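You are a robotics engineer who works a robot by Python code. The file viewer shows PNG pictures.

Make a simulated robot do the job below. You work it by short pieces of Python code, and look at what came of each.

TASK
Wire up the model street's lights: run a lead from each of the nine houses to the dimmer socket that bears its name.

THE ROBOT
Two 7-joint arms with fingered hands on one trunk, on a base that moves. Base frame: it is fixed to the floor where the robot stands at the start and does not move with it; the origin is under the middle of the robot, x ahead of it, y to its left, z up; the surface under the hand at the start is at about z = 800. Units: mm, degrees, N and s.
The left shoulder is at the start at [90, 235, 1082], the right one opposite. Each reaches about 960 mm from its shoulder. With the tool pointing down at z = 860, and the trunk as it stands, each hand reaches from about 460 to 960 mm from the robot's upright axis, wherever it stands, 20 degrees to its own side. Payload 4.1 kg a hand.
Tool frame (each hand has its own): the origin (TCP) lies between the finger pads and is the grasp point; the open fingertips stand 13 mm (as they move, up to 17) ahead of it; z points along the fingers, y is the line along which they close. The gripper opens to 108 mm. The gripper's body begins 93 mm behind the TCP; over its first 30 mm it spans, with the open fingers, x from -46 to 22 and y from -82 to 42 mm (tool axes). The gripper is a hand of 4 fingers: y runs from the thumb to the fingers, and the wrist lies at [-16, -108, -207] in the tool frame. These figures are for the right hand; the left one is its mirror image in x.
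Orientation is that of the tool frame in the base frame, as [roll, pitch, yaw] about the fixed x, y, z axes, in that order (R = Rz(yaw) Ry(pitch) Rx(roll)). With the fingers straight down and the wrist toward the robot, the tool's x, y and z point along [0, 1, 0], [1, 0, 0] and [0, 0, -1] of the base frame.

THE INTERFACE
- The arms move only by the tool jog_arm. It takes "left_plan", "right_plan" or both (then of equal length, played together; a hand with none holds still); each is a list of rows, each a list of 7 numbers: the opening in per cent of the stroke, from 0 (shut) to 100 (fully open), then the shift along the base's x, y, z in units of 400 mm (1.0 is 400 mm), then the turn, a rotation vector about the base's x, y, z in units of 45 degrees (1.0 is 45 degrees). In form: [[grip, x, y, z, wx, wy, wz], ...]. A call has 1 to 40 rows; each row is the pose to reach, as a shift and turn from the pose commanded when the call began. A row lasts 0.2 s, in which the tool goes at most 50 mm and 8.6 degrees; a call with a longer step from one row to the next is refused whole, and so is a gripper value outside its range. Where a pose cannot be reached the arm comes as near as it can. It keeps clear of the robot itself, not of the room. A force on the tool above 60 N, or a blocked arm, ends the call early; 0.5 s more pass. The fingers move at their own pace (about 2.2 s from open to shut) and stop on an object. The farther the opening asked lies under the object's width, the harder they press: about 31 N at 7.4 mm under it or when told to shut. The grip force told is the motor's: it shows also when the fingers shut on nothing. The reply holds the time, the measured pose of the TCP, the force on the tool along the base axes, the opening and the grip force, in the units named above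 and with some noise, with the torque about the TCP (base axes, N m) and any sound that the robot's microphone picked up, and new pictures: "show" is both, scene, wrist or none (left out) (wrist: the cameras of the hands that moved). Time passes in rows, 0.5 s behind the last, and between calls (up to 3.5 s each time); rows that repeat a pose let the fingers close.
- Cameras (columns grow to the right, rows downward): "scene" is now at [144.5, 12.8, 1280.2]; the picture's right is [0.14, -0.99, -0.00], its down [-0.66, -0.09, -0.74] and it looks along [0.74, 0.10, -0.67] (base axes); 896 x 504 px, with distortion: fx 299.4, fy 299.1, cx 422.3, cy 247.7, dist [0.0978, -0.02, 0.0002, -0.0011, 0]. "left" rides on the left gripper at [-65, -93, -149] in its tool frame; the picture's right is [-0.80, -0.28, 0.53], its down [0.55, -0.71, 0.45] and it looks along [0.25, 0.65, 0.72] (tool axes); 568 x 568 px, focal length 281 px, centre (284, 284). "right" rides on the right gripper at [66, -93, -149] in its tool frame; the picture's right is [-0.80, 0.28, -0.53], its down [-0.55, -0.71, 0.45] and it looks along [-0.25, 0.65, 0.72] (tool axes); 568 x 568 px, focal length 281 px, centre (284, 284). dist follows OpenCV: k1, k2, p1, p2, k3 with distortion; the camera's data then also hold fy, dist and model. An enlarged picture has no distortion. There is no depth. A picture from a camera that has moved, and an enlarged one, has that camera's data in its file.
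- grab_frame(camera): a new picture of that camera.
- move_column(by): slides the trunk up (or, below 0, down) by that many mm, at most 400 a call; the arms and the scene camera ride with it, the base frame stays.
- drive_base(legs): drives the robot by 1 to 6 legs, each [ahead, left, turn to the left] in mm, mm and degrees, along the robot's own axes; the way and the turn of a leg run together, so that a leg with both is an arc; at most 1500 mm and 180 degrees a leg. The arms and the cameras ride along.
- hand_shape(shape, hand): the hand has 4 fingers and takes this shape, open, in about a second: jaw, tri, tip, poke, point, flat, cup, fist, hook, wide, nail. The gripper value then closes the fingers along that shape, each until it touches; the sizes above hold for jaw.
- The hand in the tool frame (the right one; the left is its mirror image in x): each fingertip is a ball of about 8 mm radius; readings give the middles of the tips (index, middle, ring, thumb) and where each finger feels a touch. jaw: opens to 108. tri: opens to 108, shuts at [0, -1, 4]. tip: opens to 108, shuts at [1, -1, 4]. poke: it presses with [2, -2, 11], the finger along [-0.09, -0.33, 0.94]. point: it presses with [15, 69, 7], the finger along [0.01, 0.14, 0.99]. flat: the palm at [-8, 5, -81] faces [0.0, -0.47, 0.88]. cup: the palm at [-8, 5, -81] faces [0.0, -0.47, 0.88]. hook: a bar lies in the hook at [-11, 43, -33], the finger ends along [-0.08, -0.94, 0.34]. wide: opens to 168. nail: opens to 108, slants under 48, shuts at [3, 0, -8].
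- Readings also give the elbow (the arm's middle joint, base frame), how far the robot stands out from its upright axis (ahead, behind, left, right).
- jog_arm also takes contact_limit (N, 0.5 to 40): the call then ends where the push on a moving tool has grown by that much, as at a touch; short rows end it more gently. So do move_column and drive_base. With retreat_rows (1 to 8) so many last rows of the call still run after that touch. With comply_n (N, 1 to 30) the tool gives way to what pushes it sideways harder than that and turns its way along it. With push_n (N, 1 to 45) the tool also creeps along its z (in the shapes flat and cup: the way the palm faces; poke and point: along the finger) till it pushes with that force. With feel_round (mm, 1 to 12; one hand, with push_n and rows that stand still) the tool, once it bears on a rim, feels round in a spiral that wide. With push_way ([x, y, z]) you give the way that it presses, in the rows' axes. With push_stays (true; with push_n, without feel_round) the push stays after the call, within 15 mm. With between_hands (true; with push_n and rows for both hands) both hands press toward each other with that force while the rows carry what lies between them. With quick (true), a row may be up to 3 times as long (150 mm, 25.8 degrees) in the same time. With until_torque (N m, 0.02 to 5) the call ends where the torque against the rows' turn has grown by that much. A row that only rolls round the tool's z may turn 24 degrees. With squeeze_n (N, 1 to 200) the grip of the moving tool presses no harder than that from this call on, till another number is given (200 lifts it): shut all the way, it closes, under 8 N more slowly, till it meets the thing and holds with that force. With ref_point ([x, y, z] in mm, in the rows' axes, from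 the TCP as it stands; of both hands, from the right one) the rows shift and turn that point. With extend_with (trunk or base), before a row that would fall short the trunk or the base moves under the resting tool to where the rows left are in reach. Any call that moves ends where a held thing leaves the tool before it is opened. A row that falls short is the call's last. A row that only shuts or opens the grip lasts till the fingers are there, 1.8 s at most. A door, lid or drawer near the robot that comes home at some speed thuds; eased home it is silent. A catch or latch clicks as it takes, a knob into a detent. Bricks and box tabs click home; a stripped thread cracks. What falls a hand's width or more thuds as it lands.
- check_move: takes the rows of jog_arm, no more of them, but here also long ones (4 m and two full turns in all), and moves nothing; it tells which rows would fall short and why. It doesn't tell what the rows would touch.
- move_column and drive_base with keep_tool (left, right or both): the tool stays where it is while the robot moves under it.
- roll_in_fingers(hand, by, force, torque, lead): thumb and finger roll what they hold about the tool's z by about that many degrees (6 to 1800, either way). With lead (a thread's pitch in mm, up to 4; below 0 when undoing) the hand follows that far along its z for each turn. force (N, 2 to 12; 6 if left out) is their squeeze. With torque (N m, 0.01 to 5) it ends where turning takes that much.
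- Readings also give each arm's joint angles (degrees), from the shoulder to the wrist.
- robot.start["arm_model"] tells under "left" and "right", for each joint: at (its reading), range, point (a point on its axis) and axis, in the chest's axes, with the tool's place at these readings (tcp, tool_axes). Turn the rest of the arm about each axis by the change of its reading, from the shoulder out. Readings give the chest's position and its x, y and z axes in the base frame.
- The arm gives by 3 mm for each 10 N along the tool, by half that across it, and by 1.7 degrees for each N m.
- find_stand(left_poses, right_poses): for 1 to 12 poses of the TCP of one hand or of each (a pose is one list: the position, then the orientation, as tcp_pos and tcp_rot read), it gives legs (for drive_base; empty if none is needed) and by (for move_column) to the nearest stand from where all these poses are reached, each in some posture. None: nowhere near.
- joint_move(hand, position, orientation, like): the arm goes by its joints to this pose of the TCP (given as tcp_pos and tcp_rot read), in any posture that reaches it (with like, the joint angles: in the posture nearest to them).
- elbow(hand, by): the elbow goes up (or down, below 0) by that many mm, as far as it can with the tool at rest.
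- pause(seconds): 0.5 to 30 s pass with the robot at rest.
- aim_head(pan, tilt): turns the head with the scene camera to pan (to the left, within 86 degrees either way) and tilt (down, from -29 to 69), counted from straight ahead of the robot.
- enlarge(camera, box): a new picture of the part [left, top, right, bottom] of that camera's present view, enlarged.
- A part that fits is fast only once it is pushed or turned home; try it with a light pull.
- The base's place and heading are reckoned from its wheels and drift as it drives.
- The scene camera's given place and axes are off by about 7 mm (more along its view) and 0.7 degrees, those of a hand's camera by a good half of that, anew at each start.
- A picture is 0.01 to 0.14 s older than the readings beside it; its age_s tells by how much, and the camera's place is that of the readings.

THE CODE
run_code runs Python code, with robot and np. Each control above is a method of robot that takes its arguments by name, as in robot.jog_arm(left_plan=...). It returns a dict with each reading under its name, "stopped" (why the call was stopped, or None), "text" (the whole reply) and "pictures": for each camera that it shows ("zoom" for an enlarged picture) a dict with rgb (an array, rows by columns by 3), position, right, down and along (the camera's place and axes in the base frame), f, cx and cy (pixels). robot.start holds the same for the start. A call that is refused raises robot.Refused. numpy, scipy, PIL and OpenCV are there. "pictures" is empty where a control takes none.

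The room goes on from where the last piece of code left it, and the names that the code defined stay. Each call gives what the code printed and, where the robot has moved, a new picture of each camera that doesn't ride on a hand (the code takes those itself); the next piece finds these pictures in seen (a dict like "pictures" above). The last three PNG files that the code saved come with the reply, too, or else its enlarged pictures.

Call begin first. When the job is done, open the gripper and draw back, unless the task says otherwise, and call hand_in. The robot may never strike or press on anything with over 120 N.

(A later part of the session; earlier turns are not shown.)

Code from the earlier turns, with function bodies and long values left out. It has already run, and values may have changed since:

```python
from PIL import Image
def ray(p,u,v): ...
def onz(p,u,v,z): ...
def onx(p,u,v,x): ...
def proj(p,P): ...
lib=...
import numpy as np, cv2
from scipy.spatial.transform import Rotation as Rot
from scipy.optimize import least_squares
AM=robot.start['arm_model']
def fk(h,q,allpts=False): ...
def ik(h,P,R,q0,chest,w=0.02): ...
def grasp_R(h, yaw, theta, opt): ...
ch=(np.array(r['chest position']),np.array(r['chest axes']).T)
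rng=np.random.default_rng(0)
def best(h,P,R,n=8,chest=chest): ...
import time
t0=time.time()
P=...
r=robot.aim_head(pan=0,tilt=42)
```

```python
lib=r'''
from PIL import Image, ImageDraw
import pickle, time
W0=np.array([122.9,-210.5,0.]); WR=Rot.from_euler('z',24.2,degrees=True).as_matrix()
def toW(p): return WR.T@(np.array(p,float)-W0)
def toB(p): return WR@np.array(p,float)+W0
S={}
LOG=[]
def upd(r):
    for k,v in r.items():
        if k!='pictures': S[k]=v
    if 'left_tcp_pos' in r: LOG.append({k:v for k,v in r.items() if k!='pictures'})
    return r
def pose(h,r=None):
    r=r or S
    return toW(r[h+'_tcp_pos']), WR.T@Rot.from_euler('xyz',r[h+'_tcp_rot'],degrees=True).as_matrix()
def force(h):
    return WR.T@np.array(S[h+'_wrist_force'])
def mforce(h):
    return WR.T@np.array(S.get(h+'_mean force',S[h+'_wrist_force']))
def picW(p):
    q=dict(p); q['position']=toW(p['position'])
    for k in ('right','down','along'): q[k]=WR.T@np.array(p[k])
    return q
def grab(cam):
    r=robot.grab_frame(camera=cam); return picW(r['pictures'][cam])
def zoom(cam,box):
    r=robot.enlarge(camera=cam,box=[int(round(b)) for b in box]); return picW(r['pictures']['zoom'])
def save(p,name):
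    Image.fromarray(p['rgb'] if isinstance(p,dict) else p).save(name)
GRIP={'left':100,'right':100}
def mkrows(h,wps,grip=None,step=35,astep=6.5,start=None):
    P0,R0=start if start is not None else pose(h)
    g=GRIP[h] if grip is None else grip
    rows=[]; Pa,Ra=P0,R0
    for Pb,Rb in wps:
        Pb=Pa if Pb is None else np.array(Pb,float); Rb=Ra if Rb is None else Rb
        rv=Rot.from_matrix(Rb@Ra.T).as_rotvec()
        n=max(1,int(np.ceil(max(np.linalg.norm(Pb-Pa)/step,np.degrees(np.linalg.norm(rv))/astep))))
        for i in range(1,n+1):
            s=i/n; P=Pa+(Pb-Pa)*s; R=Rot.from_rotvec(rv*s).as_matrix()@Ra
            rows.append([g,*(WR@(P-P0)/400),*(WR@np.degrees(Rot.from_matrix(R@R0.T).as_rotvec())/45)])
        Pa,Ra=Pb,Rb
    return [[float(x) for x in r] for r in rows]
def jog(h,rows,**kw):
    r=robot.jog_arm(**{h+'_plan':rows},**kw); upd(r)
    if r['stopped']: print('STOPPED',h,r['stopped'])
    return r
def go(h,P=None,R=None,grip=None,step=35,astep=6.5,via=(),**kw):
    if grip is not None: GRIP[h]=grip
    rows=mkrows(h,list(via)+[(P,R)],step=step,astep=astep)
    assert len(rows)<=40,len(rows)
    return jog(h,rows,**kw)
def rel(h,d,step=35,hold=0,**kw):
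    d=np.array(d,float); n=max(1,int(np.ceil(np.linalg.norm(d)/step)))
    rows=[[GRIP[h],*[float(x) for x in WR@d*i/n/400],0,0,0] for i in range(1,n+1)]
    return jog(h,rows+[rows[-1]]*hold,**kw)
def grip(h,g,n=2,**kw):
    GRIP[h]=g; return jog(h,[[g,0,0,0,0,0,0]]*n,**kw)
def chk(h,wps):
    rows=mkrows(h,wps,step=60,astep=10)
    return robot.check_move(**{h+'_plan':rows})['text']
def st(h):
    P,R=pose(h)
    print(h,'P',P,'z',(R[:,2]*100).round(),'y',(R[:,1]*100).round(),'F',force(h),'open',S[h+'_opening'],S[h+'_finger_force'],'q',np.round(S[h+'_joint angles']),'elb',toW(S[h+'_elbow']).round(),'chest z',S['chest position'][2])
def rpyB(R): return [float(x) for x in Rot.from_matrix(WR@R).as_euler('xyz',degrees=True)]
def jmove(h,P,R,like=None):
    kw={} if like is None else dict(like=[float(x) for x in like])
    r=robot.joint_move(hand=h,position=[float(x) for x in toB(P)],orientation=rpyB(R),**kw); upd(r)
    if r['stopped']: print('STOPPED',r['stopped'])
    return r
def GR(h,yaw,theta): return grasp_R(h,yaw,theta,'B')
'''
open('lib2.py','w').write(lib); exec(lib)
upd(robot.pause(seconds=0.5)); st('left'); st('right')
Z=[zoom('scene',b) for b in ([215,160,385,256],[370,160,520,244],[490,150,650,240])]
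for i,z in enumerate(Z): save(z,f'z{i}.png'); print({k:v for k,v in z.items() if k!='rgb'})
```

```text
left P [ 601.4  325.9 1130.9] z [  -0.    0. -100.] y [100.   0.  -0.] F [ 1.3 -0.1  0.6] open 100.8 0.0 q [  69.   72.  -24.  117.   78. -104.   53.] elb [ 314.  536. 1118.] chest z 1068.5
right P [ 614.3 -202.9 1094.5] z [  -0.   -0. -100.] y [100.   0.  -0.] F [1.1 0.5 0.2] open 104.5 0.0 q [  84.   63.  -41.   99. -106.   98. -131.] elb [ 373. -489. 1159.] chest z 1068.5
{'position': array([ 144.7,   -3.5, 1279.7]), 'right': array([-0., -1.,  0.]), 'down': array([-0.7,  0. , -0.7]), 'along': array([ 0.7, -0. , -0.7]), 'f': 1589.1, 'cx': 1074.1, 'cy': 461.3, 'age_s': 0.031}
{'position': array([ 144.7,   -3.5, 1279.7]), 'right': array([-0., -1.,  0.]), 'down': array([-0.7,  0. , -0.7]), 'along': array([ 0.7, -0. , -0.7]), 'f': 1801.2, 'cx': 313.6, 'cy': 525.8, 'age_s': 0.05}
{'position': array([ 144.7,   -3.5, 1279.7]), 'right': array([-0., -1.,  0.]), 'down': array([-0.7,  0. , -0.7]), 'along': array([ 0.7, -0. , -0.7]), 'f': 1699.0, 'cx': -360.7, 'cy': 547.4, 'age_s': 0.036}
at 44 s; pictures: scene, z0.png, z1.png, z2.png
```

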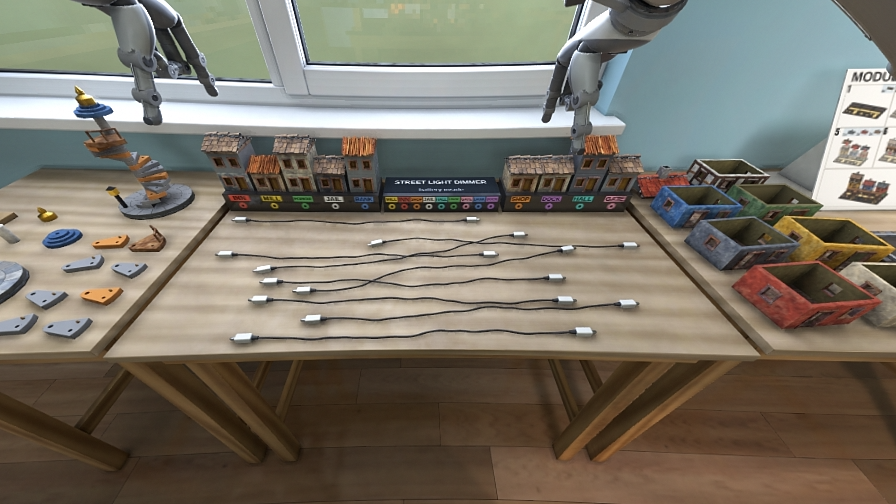

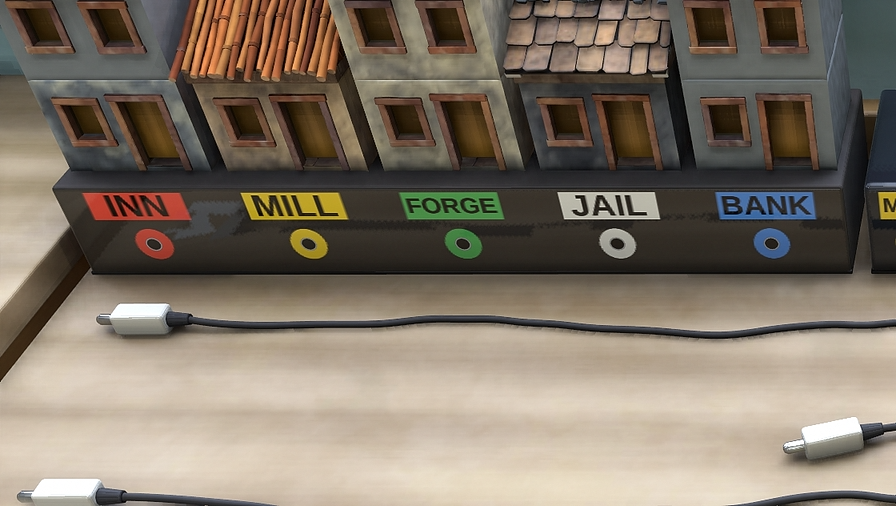

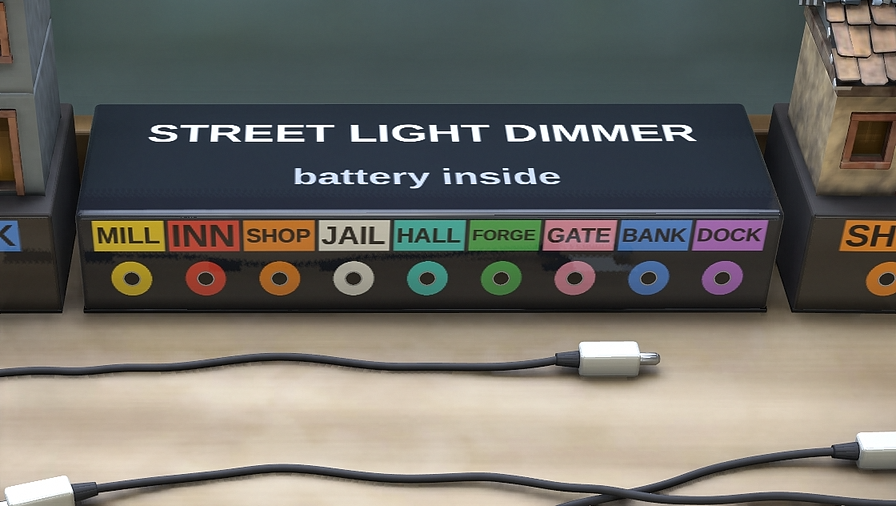

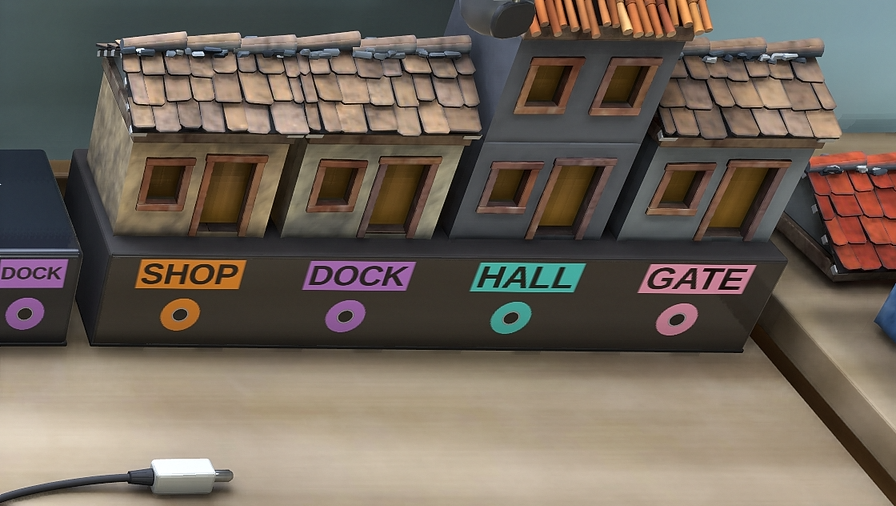

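```python
for z,pts in zip(Z,([(93,273),(851,272)],[(85,312),(766,312)],[(92,346),(742,352)])):
    print([onz(z,*p,800) for p in pts])
px={'hINN':(0,153,244),'hMILL':(0,308,244),'hFORGE':(0,463,244),'hJAIL':(0,617,243),'hBANK':(0,771,243),
'dMILL':(1,131,278),'dINN':(1,205,278),'dSHOP':(1,279,278),'dJAIL':(1,353,278),'dHALL':(1,427,278),'dFORGE':(1,500,278),'dGATE':(1,574,278),'dBANK':(1,648,278),'dDOCK':(1,721,278),
'hSHOP':(2,180,314),'hDOCK':(2,345,316),'hHALL':(2,511,318),'hGATE':(2,676,319)}
SK={}
for n,(i,u,v) in px.items():
    SK[n]=onx(Z[i],u,v,806); print(n,SK[n])
print(onx(Z[1],80,214,806),onx(Z[0],55,188,806), onz(Z[0],72,170,852))
print(onz(Z[1],580,358,808),onz(Z[1],639,358,808),onz(Z[1],660,358,806),onz(Z[1],557,358,806))
for h,s in (('left',1),('right',-1)):
    print(chk(h,[([620,s*250,930],GR(h,s*90,35))]))
    print(chk(h,[([620,s*250,930],GR(h,s*90,35)),([700,s*200,900],GR(h,0,35))]))
```

```text
[array([818.4, 502.9, 800. ]), array([819.3, 111.4, 800. ])]
[array([818.7, 100.3, 800. ]), array([ 818.7, -210.4,  800. ])]
[array([ 818.5, -222.9,  800. ]), array([ 813.6, -534.9,  800. ])]
hINN [806.  456.3 826.5]
hMILL [806.  378.9 826.5]
hFORGE [806.  301.4 826.5]
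hJAIL [806.  224.4 827.1]
hBANK [806.  147.5 827.1]
dMILL [806.   76.5 827.3]
dINN [806.   43.9 827.3]
dSHOP [806.   11.3 827.3]
dJAIL [806.  -21.3 827.3]
dHALL [806.  -53.9 827.3]
dFORGE [806.  -86.1 827.3]
dGATE [ 806.  -118.7  827.3]
dBANK [ 806.  -151.4  827.3]
dDOCK [ 806.  -183.5  827.3]
hSHOP [ 806.  -256.7  827.1]
hDOCK [ 806.  -334.1  826. ]
hHALL [ 806.  -412.2  824.9]
hGATE [ 806.  -489.7  824.3]
[806.   96.1 860.2] [806.  491.2 859.1] [833.8 499.  852. ]
[ 773.2 -119.7  808. ] [ 773.2 -145.3  808. ] [ 775.9 -155.1  806. ] [ 775.9 -110.2  806. ]
every row is in reach
left fingertips at the last pose, as now bent (base frame): [[640.0, 298.0, 929.0], [590.0, 250.0, 979.0], [583.0, 257.0, 995.0], [527.0, 252.0, 934.0]]
every row is in reach
left fingertips at the last pose, as now bent (base frame): [[705.0, 203.0, 899.0], [658.0, 253.0, 949.0], [665.0, 261.0, 965.0], [660.0, 317.0, 904.0]]
every row is in reach
right fingertips at the last pose, as now bent (base frame): [[847.0, -161.0, 928.0], [778.0, -166.0, 977.0], [778.0, -177.0, 994.0], [738.0, -216.0, 933.0]]
every row is in reach
right fingertips at the last pose, as now bent (base frame): [[820.0, -50.0, 898.0], [825.0, -119.0, 947.0], [836.0, -119.0, 964.0], [874.0, -159.0, 903.0]]
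at 47 s; pictures: scene
```

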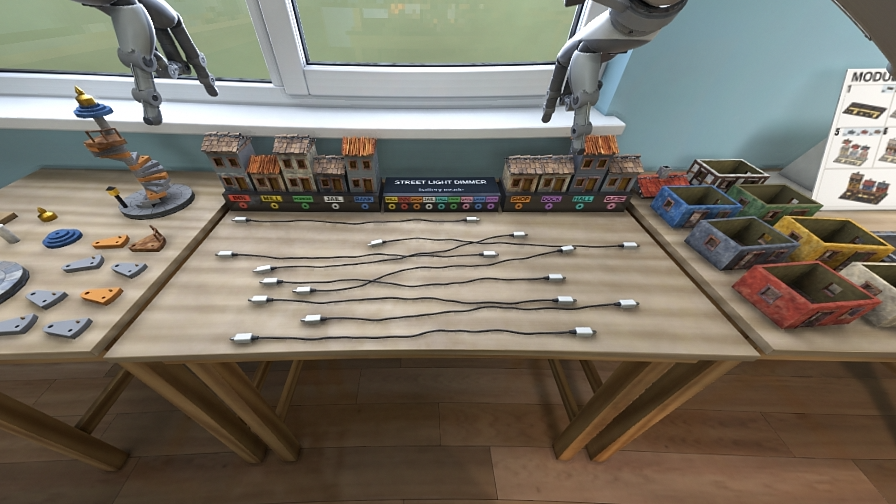

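```python
sc=grab('scene'); print('tower',onz(sc,158,200,800), onx(sc,80,88,850))
for h,s in (('left',1),('right',-1)):
    go(h,[620,s*250,950],GR(h,s*90,35),grip=25); st(h)
    go(h,[680,s*200-50,900],GR(h,0,35)); st(h)
    save(grab(h),h+'.png')
```

```text
tower [865.1 706.9 800. ] [ 850.   683.6 1074.2]
left P [617.2 253.8 947.7] z [  0.  57. -82.] y [100.   0.   0.] F [-0.2  0.3 -0.4] open 27.9 0.2 q [  85.   61.  -80.  128.   50. -106.   69.] elb [ 388.  470. 1138.] chest z 1066.8
left P [681.9 146.6 903.3] z [ 58.  -0. -82.] y [  -0. -100.   -0.] F [0.2 0.8 0. ] open 28.9 0.0 q [ 87.  70. -91. 118.  73. -25. -22.] elb [ 349.  508. 1161.] chest z 1068.5
right P [ 617.6 -247.3  948.6] z [ -0. -58. -82.] y [100.  -0.  -0.] F [-0.  -0.5 -0.1] open 29.1 0.1 q [  88.   58.  -69.  109. -128.  105. -131.] elb [ 399. -459. 1156.] chest z 1069.7
right P [ 679.2 -253.5  902.9] z [ 57.  -0. -82.] y [  0. 100.  -0.] F [0.1 0.3 0.6] open 26.3 0.1 q [ 126.   60. -144.   98. -156.  -21. -138.] elb [ 339. -427. 1317.] chest z 1067.3
at 60 s; pictures: scene, left.png, right.png
```

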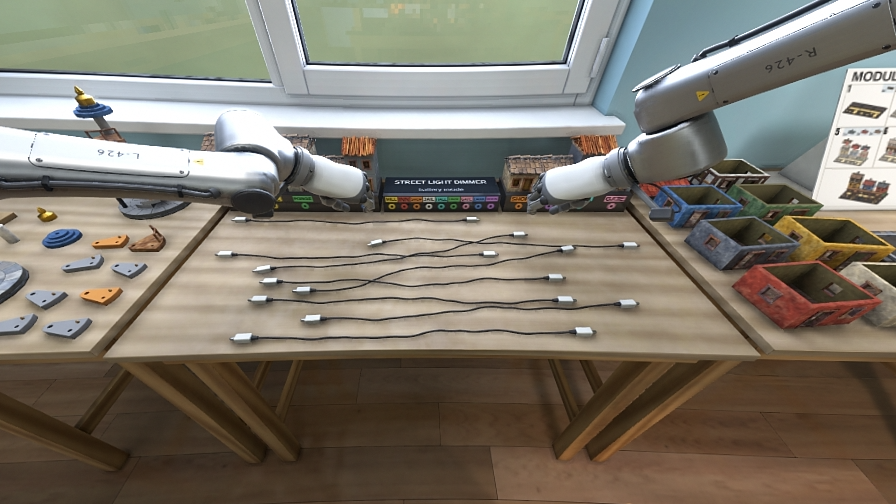

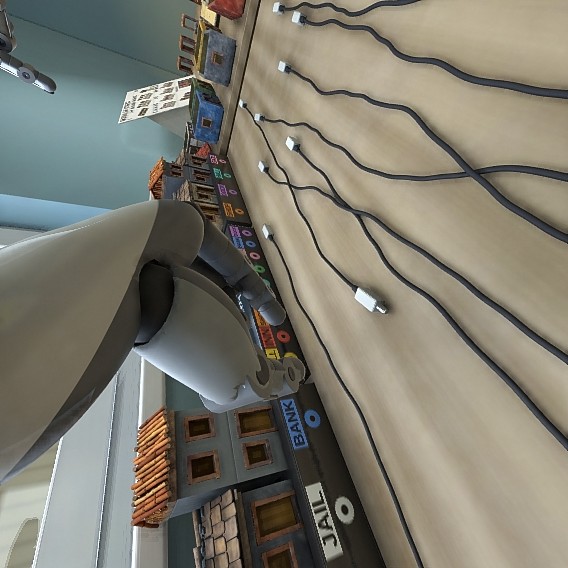

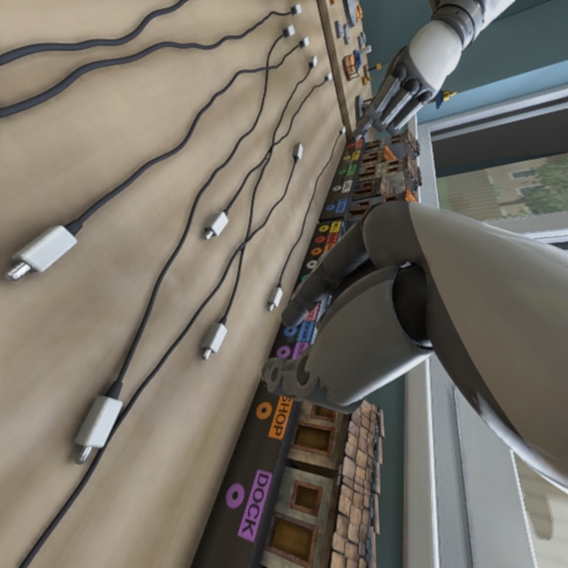

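```python
go('right',[600,-280,1050]); st('right')
r=jmove('right',[600,-280,1040],GR('right',-30,35),like=[80,65,-80,118,65,-50,10]); st('right')
for i in range(4):
    upd(robot.pause(seconds=0.5)); print(pose('right')[0],S['right_tcp_rot'],pose('left')[0],S['left_tcp_rot'],S['chest position'])
```

```text
right P [ 655.3 -259.8  950.3] z [ 57.   1. -82.] y [ -0. 100.   0.] F [-0.1 -0.5 -0.4] open 26.3 0.0 q [ 135.   64. -148.  103. -162.  -22. -130.] elb [ 297. -438. 1350.] chest z 1066.8
right P [ 600.5 -280.7 1040.3] z [ 50. -29. -82.] y [50. 87. -0.] F [-0.2  0.1 -0.6] open 26.3 0.0 q [ 73.  88. -56. 135.  69. -57.   4.] elb [ 240. -583. 1163.] chest z 1068.3
[ 600.4 -281.1 1040.1] [-180.0, 35.2, 174.2] [682.6 145.8 903.3] [-180.0, -35.1, 24.0] [128.7, -212.9, 1068.3]
[ 600.4 -281.1 1040.2] [-179.9, 35.2, 174.3] [682.6 145.8 903.3] [-180.0, -35.1, 24.1] [128.7, -212.9, 1068.3]
[ 600.4 -281.1 1040.2] [-179.9, 35.2, 174.3] [682.6 145.8 903.3] [-180.0, -35.1, 24.1] [128.7, -212.9, 1068.3]
[ 600.4 -281.1 1040.2] [-179.9, 35.2, 174.3] [682.6 145.8 903.3] [-180.0, -35.1, 24.0] [128.7, -212.9, 1068.3]
at 68 s; pictures: scene
```

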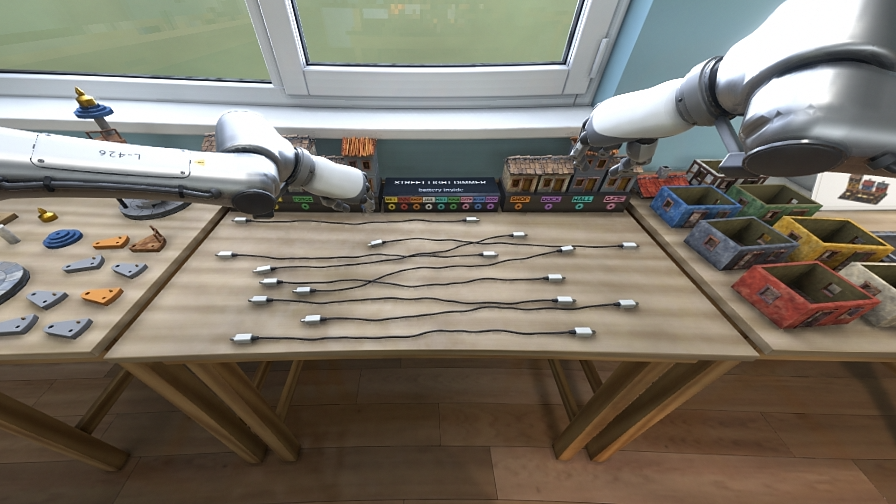

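```python
def jog(h,rows,**kw):
    r=robot.jog_arm(**{h+'_plan':rows},**kw); upd(r)
    if r['stopped']: print('STOPPED',h,r['stopped'])
    for l in r['text'].split('\n'):
        if any(w in l for w in ('short','sound','reach','heard','click','thud')): print('  !',l)
    return r
def goto(h,P=None,R=None,tol=0.6,**kw):
    r=go(h,P,R,**kw)
    for i in range(3):
        if r['stopped']: break
        Pm,Rm=pose(h)
        e=0 if P is None else np.linalg.norm(Pm-P); ea=0 if R is None else np.degrees(Rot.from_matrix(R@Rm.T).magnitude())
        if e<tol and ea<0.4: break
        if e>15: print('far',e); break
        r=go(h,P,R)
    return r
CAL=[]
def snap(h):
    upd(robot.pause(seconds=0.5))
    p=grab(h); p['tcp']=pose(h); p['cam']=h; CAL.append(p); return p
go('left',[620,300,980],GR('left',20,35))
for P,yaw,th in [([720,-400,890],0,35),([720,-250,890],0,35),([720,-100,890],0,35),([720,30,890],0,35),([680,-100,940],-30,35),([680,-150,900],-60,35),([700,-130,900],-90,35),([650,-400,920],-90,35),([650,-300,900],-60,55),([650,-300,950],-45,10)]:
    go('right',P,GR('right',yaw,th)); st('right'); snap('right')
go('right',[600,-350,980],GR('right',-30,35))
im=np.concatenate([np.concatenate([cv2.resize(p['rgb'],(340,340)) for p in CAL[i:i+5]],1) for i in (0,5)],0); save(im,'a.png')
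```

```text
right P [ 721.5 -398.1  889.6] z [ 56.   0. -83.] y [  0. 100.   0.] F [-0.3 -0.2 -0.5] open 26.3 0.0 q [ 59.  78. -52.  92. 117. -49. -84.] elb [ 276. -577. 1088.] chest z 1069.2
right P [ 720.2 -252.2  889.1] z [ 57.  -1. -82.] y [  0. 100.  -1.] F [-0.4 -0.2 -0.7] open 26.3 0.1 q [ 66.  71. -63. 107.  94. -39. -55.] elb [ 321. -545. 1089.] chest z 1070.2
right P [718.3 -98.4 894.9] z [ 57.  -0. -82.] y [  0. 100.  -0.] F [ 0.1 -0.3  1.2] open 26.3 0.0 q [ 71.  56. -66. 109.  70. -43. -28.] elb [ 396. -474. 1063.] chest z 1072.1
right P [720.   28.6 886. ] z [ 58.  -0. -82.] y [  0. 100.  -0.] F [-0.4  0.3  0.1] open 26.3 0.0 q [ 74.  39. -68. 103.  57. -48. -16.] elb [ 441. -378. 1034.] chest z 1072.1
right P [ 679.6 -100.4  940.4] z [ 49. -29. -82.] y [50. 87.  0.] F [-0.1 -0.2 -0.5] open 26.3 0.1 q [ 71.  52. -63. 121.  43. -70.  16.] elb [ 409. -453. 1054.] chest z 1072.0
right P [ 679.2 -149.2  900.3] z [ 29. -50. -82.] y [86. 50.  0.] F [ 0.5 -1.  -0.2] open 26.3 0.0 q [ 68.  47. -66. 118.  31. -92.  39.] elb [ 417. -432. 1018.] chest z 1072.0
right P [ 699.  -129.4  900.7] z [ -1. -57. -82.] y [100.  -1.  -0.] F [-0.3 -0.4 -0.1] open 26.3 0.0 q [  75.   33.  -68.  100.   34. -113.   58.] elb [ 456. -336. 1027.] chest z 1071.1
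right P [ 651.7 -398.9  917.5] z [  0. -58. -82.] y [100.   0.   0.] F [-0.  -0.5 -0.7] open 26.3 0.1 q [ 69.  74. -72. 120.  40. -90.  53.] elb [ 311. -549. 1103.] chest z 1073.4
right P [ 649.1 -302.2  900.1] z [ 42. -71. -57.] y [86. 51.  0.] F [ 0.4 -0.7 -0.2] open 26.3 0.0 q [ 67.  67. -82. 129.  13. -87.  38.] elb [ 342. -530. 1070.] chest z 1075.2
right P [ 651.6 -299.2  950.7] z [ 13. -13. -98.] y [71. 71. -0.] F [-0.1 -0.2 -0.7] open 26.3 0.0 q [ 76.  82. -68. 118.  82. -52.  11.] elb [ 277. -565. 1151.] chest z 1072.4
at 94 s; pictures: scene, a.png
```

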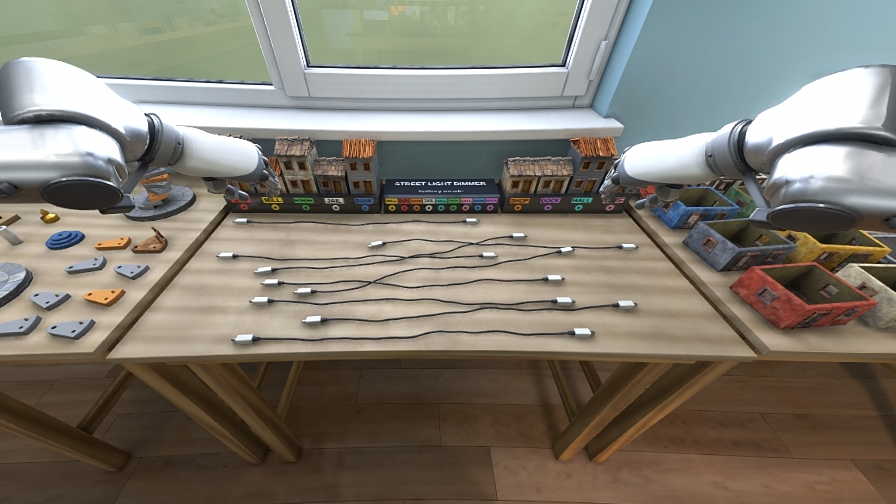

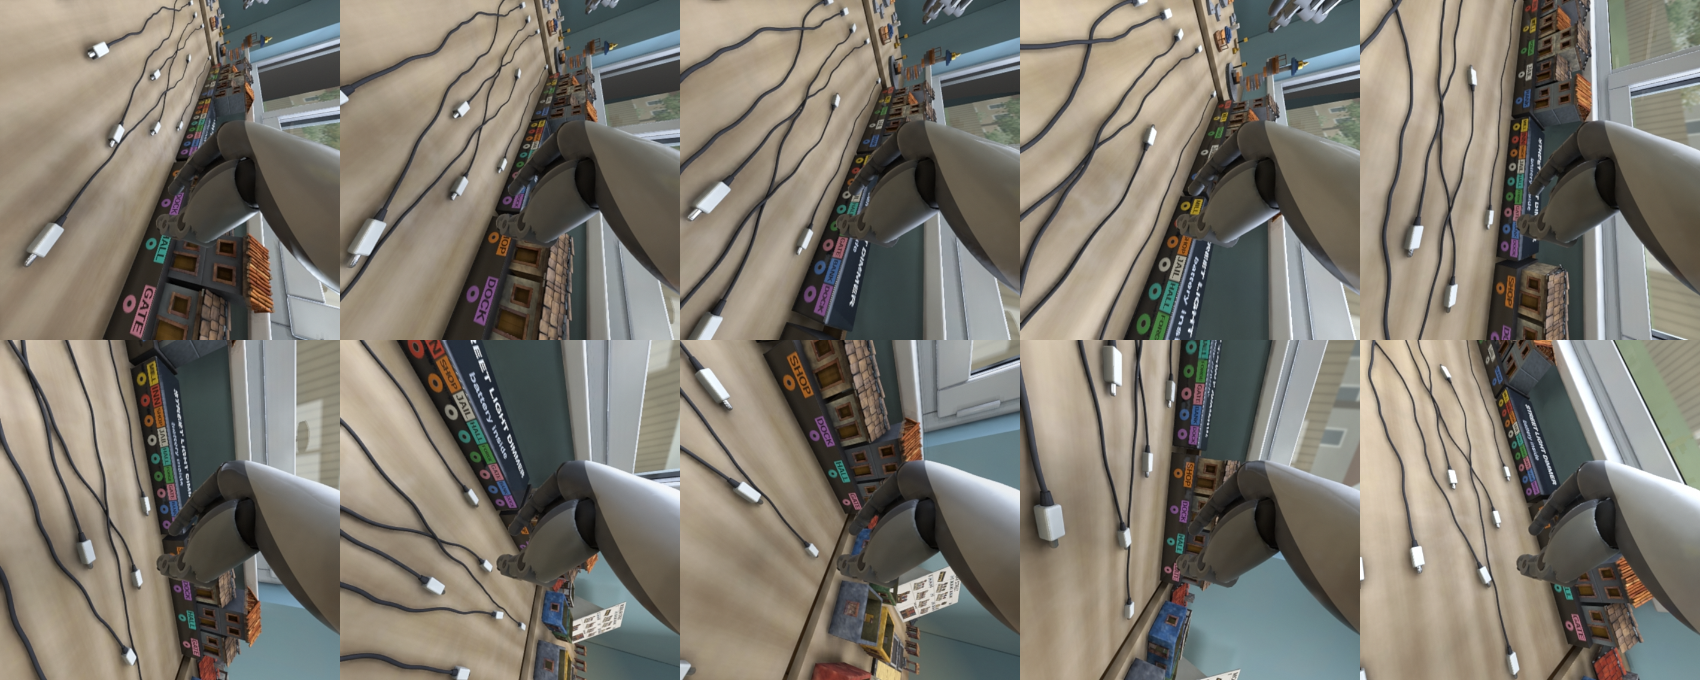

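```python
print([p['tcp'][0] for p in CAL])
for P,yaw,th in [([720,380,890],0,35),([720,250,890],0,35),([720,100,890],0,35),([720,-50,890],0,35),([680,50,940],30,35),([680,100,900],60,35),([700,100,900],90,35),([650,350,920],90,35),([650,250,900],60,55),([650,250,950],45,10)]:
    go('left',P,GR('left',yaw,th)); st('left'); print('   ',snap('left')['tcp'][0],S['chest position'])
go('left',[600,330,980],GR('left',30,35))
for pan,tilt in ((0,42),(20,35),(-25,45)):
    upd(robot.aim_head(pan=pan,tilt=tilt)); upd(robot.pause(seconds=0.5))
    p=grab('scene'); p['cam']='scene'; p['head']=(pan,tilt); CAL.append(p)
upd(robot.aim_head(pan=0,tilt=42))
im=np.concatenate([np.concatenate([cv2.resize(p['rgb'],(340,340)) for p in CAL[i:i+5]],1) for i in (10,15)],0); save(im,'a.png')
```

```text
[array([ 721.5, -398.1,  889.6]), array([ 720.6, -252. ,  889. ]), array([718.5, -98.2, 894.8]), array([720.7,  29.6, 885. ]), array([ 680. , -101.1,  941.6]), array([ 679.2, -149.2,  900.3]), array([ 699. , -129.4,  900.6]), array([ 651.6, -399.1,  917.5]), array([ 649. , -302.6,  900.3]), array([ 651.7, -299.2,  950.7])]
left P [719.6 378.5 891. ] z [ 57.  -0. -82.] y [   1. -100.    0.] F [0.5 0.3 0.4] open 28.8 0.1 q [ 76.  81. -77.  93. 129. -40. -90.] elb [ 284.  560. 1145.] chest z 1073.4
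    [719.5 378.  891.3] [126.8, -212.5, 1073.3]
left P [720.7 254.3 891.5] z [ 57.  -0. -82.] y [   0. -100.    0.] F [-0.8  0.6 -0.7] open 28.8 0.0 q [ 87.  74. -91. 105. 111. -26. -64.] elb [ 325.  524. 1166.] chest z 1072.8
    [721.  254.4 891.3] [128.4, -213.7, 1072.8]
left P [720.3  94.4 892.5] z [ 58.   0. -82.] y [   0. -100.   -0.] F [-0.2  0.1 -0.7] open 28.8 0.1 q [ 92.  60. -97. 109.  70. -22. -17.] elb [ 394.  450. 1168.] chest z 1073.2
    [720.6  94.2 892.4] [129.0, -212.0, 1073.9]
left P [717.1 -50.  885.2] z [ 57.   0. -82.] y [   0. -100.   -0.] F [-0.7 -0.7  0.2] open 28.8 0.1 q [ 90.  42. -92. 102.  57. -31.  -0.] elb [ 452.  355. 1130.] chest z 1069.6
    [717.3 -50.5 885.1] [129.2, -214.1, 1069.6]
left P [679.1  52.4 941.7] z [ 50.  29. -82.] y [ 50. -87.  -0.] F [-0.5  0.2 -0.1] open 28.8 0.1 q [ 88.  52. -86. 119.  42. -60.  32.] elb [ 422.  416. 1149.] chest z 1076.7
    [678.8  52.  942.1] [128.4, -213.1, 1076.5]
left P [682.3 103.7 898.1] z [ 29.  50. -82.] y [ 87. -50.   0.] F [-0.3  0.1 -0.4] open 28.8 0.0 q [ 85.  47. -87. 117.  37. -84.  54.] elb [ 435.  393. 1116.] chest z 1076.5
    [682.4 103.7 898.1] [128.6, -213.1, 1076.5]
left P [700.2  97.5 901.7] z [ -0.  57. -82.] y [100.   0.  -0.] F [-0.8  0.1  0.4] open 28.8 0.0 q [  88.   34.  -84.  100.   48. -103.   70.] elb [ 464.  311. 1109.] chest z 1077.4
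    [700.   97.4 901.5] [128.4, -214.5, 1077.5]
left P [649.  348.5 917.4] z [  0.  57. -82.] y [100.  -1.  -0.] F [-0.1  0.1 -0.8] open 28.8 0.0 q [ 80.  71. -84. 122.  42. -90.  62.] elb [ 339.  523. 1141.] chest z 1077.1
    [648.8 348.6 917.6] [128.3, -212.7, 1077.1]
left P [649.8 250.1 902.2] z [ 42.  71. -57.] y [ 86. -50.   0.] F [-0.9 -0.   0.3] open 28.8 0.2 q [ 81.  62. -96. 129.  17. -89.  49.] elb [ 380.  482. 1115.] chest z 1073.4
    [649.8 250.8 902.2] [127.4, -213.7, 1073.5]
left P [651.8 251.  950.3] z [ 12.  12. -99.] y [ 71. -71.  -0.] F [-1.  -0.2 -0.5] open 28.8 0.1 q [ 87.  79. -83. 119.  79. -46.  19.] elb [ 299.  540. 1188.] chest z 1080.0
    [651.8 251.  950.7] [128.4, -212.9, 1080.1]
at 125 s; pictures: scene, a.png
```

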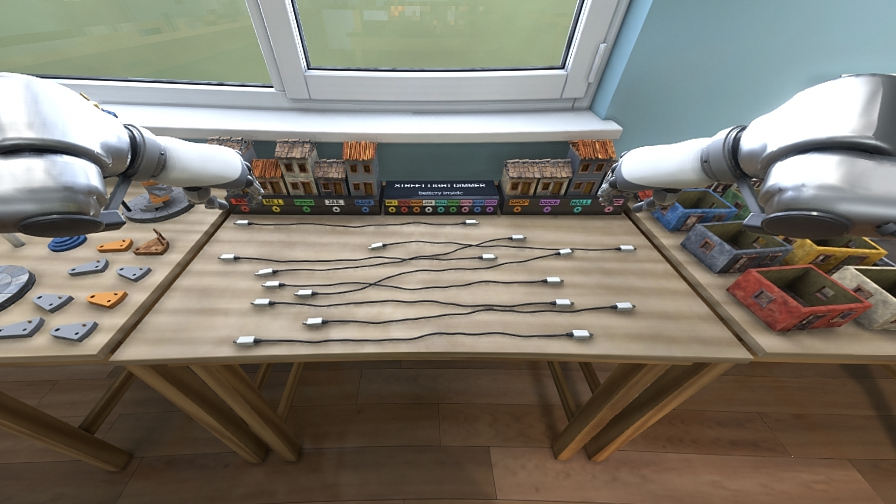

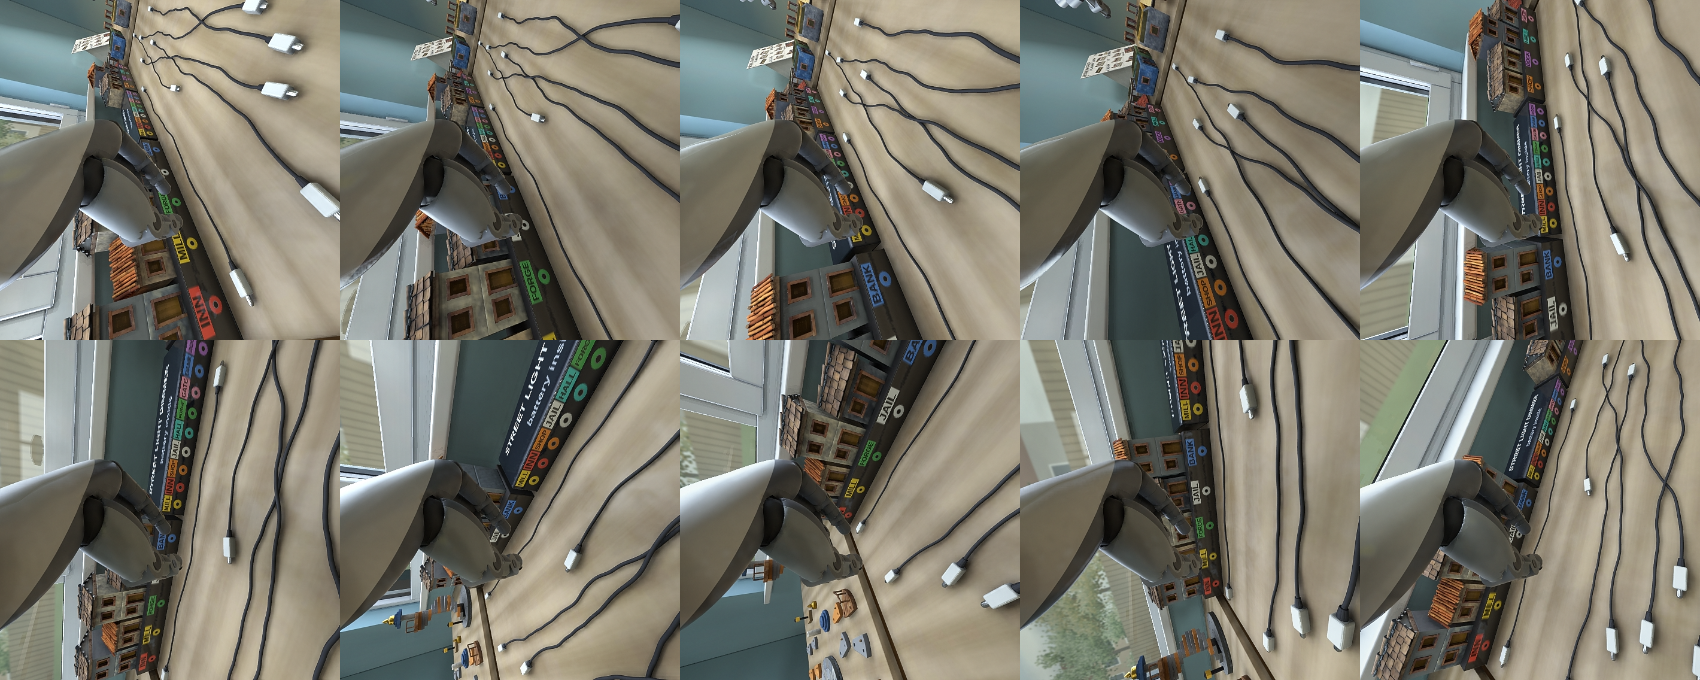

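```python
lib=r'''
def projN(p,P):
    q=np.asarray(P,float)-p['position']
    d=q@p['along']; x=q@p['right']/d; y=q@p['down']/d
    if 'dist' in p:
        k1,k2,p1,p2,k3=p['dist']; r2=x*x+y*y
        s=1+k1*r2+k2*r2*r2+k3*r2**3
        x,y=x*s+2*p1*x*y+p2*(r2+2*x*x), y*s+p1*(r2+2*y*y)+2*p2*x*y
    return np.stack([p['cx']+p['f']*x,p['cy']+p.get('fy',p['f'])*y],-1)
def rectify(p,C,e1,e2,h1,h2,res):
    a=np.arange(-h1,h1+1e-6,res); b=np.arange(-h2,h2+1e-6,res)
    G=np.array(C)+a[None,:,None]*np.array(e1)+b[:,None,None]*np.array(e2)
    uv=projN(p,G).astype(np.float32)+PXO
    return cv2.remap(p['rgb'],uv[...,0],uv[...,1],cv2.INTER_CUBIC)
PXO=np.float32(-0.5)
def ringtpl(res):
    a=np.arange(-11,11+1e-6,res); r=np.hypot(a[None],a[:,None])
    return cv2.GaussianBlur(((r<9.1)&(r>3.6)).astype(np.float32),(0,0),0.7/res)
def findring(p,C,search=12,res=0.25):
    if (np.array(C)-p['position'])@p['along']<30: return None
    uv=projN(p,C); H,Wd=p['rgb'].shape[:2]
    if not(10<uv[0]<Wd-10 and 10<uv[1]<H-10): return None
    h=11+search
    im=rectify(p,C,[0,-1,0],[0,0,-1],h,h,res)
    g=im.max(2).astype(np.float32)
    m=cv2.matchTemplate(g,ringtpl(res),cv2.TM_CCOEFF_NORMED)
    j,i=np.unravel_index(m.argmax(),m.shape)
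    if min(i,j)==0 or max(i,j)==m.shape[0]-1: return None
    di=0.5*(m[j,i-1]-m[j,i+1])/(m[j,i-1]-2*m[j,i]+m[j,i+1]); dj=0.5*(m[j-1,i]-m[j+1,i])/(m[j-1,i]-2*m[j,i]+m[j+1,i])
    Q=np.array(C)+np.array([0,-((i+di)*res-search),-((j+dj)*res-search)])
    return projN(p,Q),float(m[j,i]),Q
def corr(p,x):
    # x: camera-frame shift (mm) and rotation (deg)
    q=dict(p); M=np.c_[p['right'],p['down'],p['along']]
    u,_,vt=np.linalg.svd(M); M=u@vt
    q['position']=p['position']+M@x[:3]
    M=M@Rot.from_rotvec(np.radians(x[3:6])).as_matrix()
    q['right'],q['down'],q['along']=M.T
    return q
'''
open('lib3.py','w').write(lib); exec(lib)
for n,(i,u,v) in px.items():
    x=818.7 if i<2 else 818.5-4.9*(-SK[n][1]-223)/312
    SK[n]=onx(Z[i],u,v,x)
names=list(SK)
OBS=[]
for k,p in enumerate(CAL):
    out=[]
    for n in names:
        d=SK[n]-p['position']
        if p['cam']!='scene' and np.linalg.norm(d)>480: continue
        f=findring(p,SK[n])
        if f and f[1]>0.8: OBS.append((k,n,f[0])); out.append(f'{n}:{f[1]:.2f}{(f[2]-SK[n])[1:]}')
    print(k,p['cam'],' '.join(out))
```

```text
0 right dGATE:0.90[9.2 7.7] dBANK:0.90[8.8 7.6] dDOCK:0.91[8.1 7.9] hDOCK:0.97[8.4 7.5] hHALL:0.98[9.6 7.7] hGATE:0.99[10.6  7.3]
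1 right dSHOP:0.89[11.3  5.3] dJAIL:0.94[10.6  5.3] dHALL:0.93[10.2  5.4] dFORGE:0.93[9.4 5.4] dDOCK:0.97[8.5 5.7] hSHOP:0.97[9.3 5.5] hDOCK:0.98[10.1  5.8]
2 right dJAIL:0.92[9.7 2.9] dHALL:0.95[9.7 3.2] dGATE:0.97[8.8 3.2] dBANK:0.96[8.9 3.4] dDOCK:0.99[8.5 3.3]
3 right dMILL:0.96[9.5 2.4] dSHOP:0.97[8.7 2.6] dJAIL:0.98[8.5 2.7] dHALL:0.98[8.5 2.8] dFORGE:0.98[8.2 2.9]
4 right dINN:0.92[11.8  4.6] dSHOP:0.94[11.5  4.6] dJAIL:0.97[11.3  4.6] dHALL:0.95[11.2  4.7] dFORGE:0.95[10.8  4.8] dGATE:0.96[10.8  4.9] dBANK:0.95[11.2  5.1] dDOCK:0.97[11.   5.1]
5 right dMILL:0.98[10.5  4.5] dINN:0.96[10.1  4.7] dSHOP:0.97[10.   4.8] dJAIL:0.98[10.   4.8] dHALL:0.97[10.  5.] dFORGE:0.97[9.8 5.1] dGATE:0.96[10.1  5.2] dBANK:0.96[10.5  5.4] dDOCK:0.92[10.9  5.1]
6 right dSHOP:0.98[10.8  4.9] dJAIL:0.98[10.9  5.2] dHALL:0.98[11.1  5.5] dFORGE:0.97[11.   5.8] dGATE:0.96[11.6  6.1]
7 right hSHOP:0.99[11.2  6.9]
8 right dFORGE:0.97[11.6  4.5] dGATE:0.98[11.6  4.4] dBANK:0.97[11.8  4.5] dDOCK:0.98[11.4  4.5]
9 right dHALL:0.93[8.4 7.3] dFORGE:0.93[8.  7.5] dGATE:0.93[8.1 7.6] dBANK:0.92[8.3 7.6] dDOCK:0.95[8.2 7.6] hHALL:0.91[11.8  7.6]
10 left hINN:0.95[ 2.8 -1.7] hMILL:0.96[ 0.5 -0.9] hFORGE:0.96[-1.2 -0.1] hJAIL:0.91[-2.8 -0.2] hBANK:0.96[-3.5  1.1]
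11 left hFORGE:0.96[4.9 1.6] hJAIL:0.80[3.9 1.4] dMILL:0.97[3.4 3.7] dINN:0.95[3.8 4.1] dSHOP:0.96[4.2 4.6] dJAIL:0.96[4.9 4.9]
12 left hBANK:0.97[ 7.1 -0. ] dMILL:0.94[6.4 0.5] dINN:0.93[6. 1.] dSHOP:0.98[6.  1.4] dFORGE:0.94[6.4 2.8] dGATE:0.97[7.  3.1] dBANK:0.96[7.8 3.6] dDOCK:0.97[8.1 3.8]
13 left dINN:0.98[ 7.2 -0.2] dSHOP:0.98[6.9 0.3] dJAIL:0.97[6.7 0.6] dHALL:0.96[6.8 1. ] dGATE:0.97[6.7 2. ] hSHOP:0.90[8.6 3.2] hDOCK:0.97[10.   4.3]
14 left hJAIL:0.96[10.1 -0.9] hBANK:0.97[8.6 0.1] dMILL:0.98[7.7 0.7] dINN:0.97[7.5 1.1] dSHOP:0.98[7.4 1.5] dJAIL:0.97[7.4 1.9] dHALL:0.97[7.6 2.3] dFORGE:0.97[7.5 2.8] dGATE:0.97[7.7 3.1] dBANK:0.97[8.2 3.6] dDOCK:0.97[8.4 3.9]
15 left hFORGE:0.96[8.5 3.3] hBANK:0.97[6.2 4.1] dMILL:0.97[5.8 4.6] dINN:0.97[5.8 5. ] dSHOP:0.97[5.9 5.2] dJAIL:0.97[6.1 5.5] dHALL:0.97[6.4 5.8] dFORGE:0.97[6.4 6.1] dGATE:0.97[6.9 6.4] dBANK:0.97[7.5 6.7]
16 left hBANK:0.97[10.2  3.9] dMILL:0.98[9.3 4.5] dINN:0.98[9.1 4.8] dSHOP:0.98[9.  5.1] dJAIL:0.97[9.1 5.5] dHALL:0.97[9.4 5.8] dFORGE:0.96[9.4 6.2]
17 left hMILL:0.97[10.3  1.5] hFORGE:0.96[8.6 2.4] hJAIL:0.97[7.4 2.6]
18 left hMILL:0.95[10.2  2.3] hFORGE:0.95[8.7 2.6] hJAIL:0.96[7.3 2.2] hBANK:0.97[6.3 2.6] dMILL:0.98[6.  2.7] dINN:0.97[5.9 2.8] dSHOP:0.98[6.  2.9]
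19 left hINN:0.95[ 9.7 -0.1] hMILL:0.96[8.3 1.1] hJAIL:0.82[7.1 3. ] hBANK:0.96[6.8 4.2] dMILL:0.97[7.4 5.2] dINN:0.96[7.8 5.8] dSHOP:0.97[8.4 6.2]
20 scene hINN:0.88[-0.9  0.5] hMILL:0.95[-0.7  0.1] hFORGE:0.94[-0.4  0.3] hJAIL:0.96[-0.6 -0.5] hBANK:0.93[-0.7 -0.2] dMILL:0.96[-0.7 -0.5] dINN:0.91[-0.6 -0.5] dSHOP:0.95[-0.7 -0.4] dJAIL:0.96[-0.7 -0.5] dHALL:0.95[-0.6 -0.4] dFORGE:0.95[-0.8 -0.3] dGATE:0.95[-1.  -0.3] dBANK:0.93[-0.7 -0.2] dDOCK:0.95[-1.1 -0.2] hSHOP:0.95[-0.5 -0.4] hDOCK:0.94[-0.6 -0. ] hHALL:0.95[-0.4 -0.2] hGATE:0.93[-0.9 -0.4]
21 scene hINN:0.86[-1.4 -0.9] hMILL:0.94[-1.3 -1.1] hFORGE:0.94[-1.  -1.1] hJAIL:0.95[-1.1 -1.5] hBANK:0.93[-1.4 -1.1] dMILL:0.96[-1.3 -1.3] dINN:0.92[-1.4 -1.3] dSHOP:0.95[-1.4 -1.5] dJAIL:0.97[-1.4 -1.2] dHALL:0.95[-1.3 -1.2] dFORGE:0.95[-1.6 -1. ] dGATE:0.95[-1.6 -1. ] dBANK:0.94[-1.3 -0.8] dDOCK:0.97[-1.7 -0.8] hSHOP:0.95[-1.2 -1.1] hDOCK:0.96[-1.3 -0.9] hHALL:0.94[-1.1 -0.5] hGATE:0.91[-1.5 -1. ]
22 scene hINN:0.95[0.1 1.6] hMILL:0.97[0.5 1.4] hFORGE:0.96[0.8 1.4] hJAIL:0.96[0.7 0.7] hBANK:0.95[0.6 0.8] dMILL:0.96[0.6 0.5] dINN:0.93[0.7 0.5] dSHOP:0.95[0.6 0.5] dJAIL:0.97[0.7 0.4] dHALL:0.96[0.8 0.4] dFORGE:0.95[0.5 0.4] dGATE:0.94[0.5 0.3] dBANK:0.93[0.7 0.5] dDOCK:0.95[0.4 0.3] hSHOP:0.95[ 0.9 -0. ] hDOCK:0.95[0.8 0. ] hHALL:0.95[1.  0.2] hGATE:0.93[ 0.5 -0.3]
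at 125 s; pictures: none, as the robot has not moved
```

```python
cams=['left','right','scene']
def BA(OBS,sv=1.0,sr=0.1):
    nV=len(CAL)
    by={}
    for k,n,uv in OBS: by.setdefault(k,[]).append((names.index(n),uv))
    by={k:(np.array([a for a,b in v]),np.array([b for a,b in v])) for k,v in by.items()}
    def unpack(x): return x[:18].reshape(3,6),x[18:72].reshape(18,3),x[72:].reshape(nV,6)
    def f(x):
        cc,pp,vv=unpack(x); res=[]
        for k,(idx,uv) in by.items():
            p=CAL[k]; q=corr(p,cc[cams.index(p['cam'])])
            Rv=Rot.from_rotvec(np.radians(vv[k,3:])).as_matrix()
            c=p['tcp'][0] if 'tcp' in p else q['position']
            q['position']=c+Rv@(q['position']-c)+vv[k,:3]
            for kk in ('right','down','along'): q[kk]=Rv@q[kk]
            res.append((projN(q,pp[idx])-uv).ravel()/0.2)
        res.append((cc/np.array([[4,4,4,.5,.5,.5]]*2+[[7,7,9,.7,.7,.7]])).ravel())
        res.append((vv/np.array([sv]*3+[sr]*3)).ravel())
        return np.concatenate(res)
    x0=np.r_[np.zeros(18),np.array([SK[n] for n in names]).ravel(),np.zeros(nV*6)]
    s=least_squares(f,x0,loss='soft_l1',f_scale=2,max_nfev=25)
    print('rms px',np.sqrt(np.mean(s.fun[:2*len(OBS)]**2))*0.2)
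    return unpack(s.x)
cc,pp,vv=BA(OBS,2,0.2)
np.set_printoptions(precision=2)
print(cc)
for n,p in zip(names,pp): print(n,p)
print(vv)
```

```text
rms px 0.21094810644424583
[[-0.29 -1.14  2.87  0.74  0.47  0.6 ]
 [-1.11  0.94 -1.24 -1.45 -0.58  0.34]
 [-0.01 -0.04 -0.09  0.03 -0.04 -0.05]]
hINN [818.76 466.11 817.59]
hMILL [818.27 386.43 818.2 ]
hFORGE [818.73 308.06 818.15]
hJAIL [818.29 229.24 818.33]
hBANK [819.09 150.99 818.13]
dMILL [818.8   78.52 818.47]
dINN [818.51  45.4  818.7 ]
dSHOP [818.59  12.21 818.68]
dJAIL [819.09 -20.99 818.31]
dHALL [819.   -54.32 818.38]
dFORGE [818.68 -87.75 818.6 ]
dGATE [ 818.65 -120.89  818.72]
dBANK [ 818.63 -153.96  818.76]
dDOCK [ 818.5  -187.13  818.77]
hSHOP [ 817.63 -260.38  819.14]
hDOCK [ 816.66 -338.53  819.  ]
hHALL [ 815.49 -417.05  818.73]
hGATE [ 814.35 -494.5   818.91]
[[-1.38 -1.5  -0.43  0.33  1.64  0.93]
 [-1.11 -1.1  -0.3   0.35  1.13  0.81]
 [-0.48  0.13 -0.13  0.13  0.36  0.39]
 [-0.39  0.55 -0.1   0.2   0.24  0.37]
 [ 0.18 -0.05 -0.01 -0.19 -0.12  0.17]
 [ 0.11 -0.53  0.34 -0.5  -0.41 -0.05]
 [ 0.48 -1.19  0.18 -1.38 -0.57 -1.34]
 [-0.07 -0.67 -0.09 -0.73  0.14 -1.08]
 [-0.15 -0.42 -0.12 -0.66  0.16 -0.15]
 [ 0.28 -0.06  0.24 -0.05 -0.66  0.15]
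 [ 1.18  0.61  0.17  0.5  -1.09  1.68]
 [ 0.64 -0.38 -0.02  0.24 -0.29  0.97]
 [ 0.67 -1.18  0.27 -0.06 -0.65  0.48]
 [ 0.82 -1.2   0.08 -0.17 -0.49  0.37]
 [ 0.37 -0.47 -0.06 -0.32 -0.23  0.01]
 [-0.95 -0.15 -0.06 -0.13  0.76  0.01]
 [-0.45 -1.5  -0.52 -0.93  1.02 -1.29]
 [ 0.06 -0.46 -0.21 -0.36  0.18 -0.63]
 [ 0.68 -0.54 -0.11 -0.43 -0.23 -0.16]
 [ 0.24 -0.01 -0.57  0.21  0.48  0.28]
 [ 0.04  0.   -0.03  0.02  0.02  0.02]
 [-0.13  0.05  0.1   0.07 -0.03  0.03]
 [-0.02 -0.08  0.   -0.07  0.06 -0.01]]
at 125 s; pictures: none, as the robot has not moved
```

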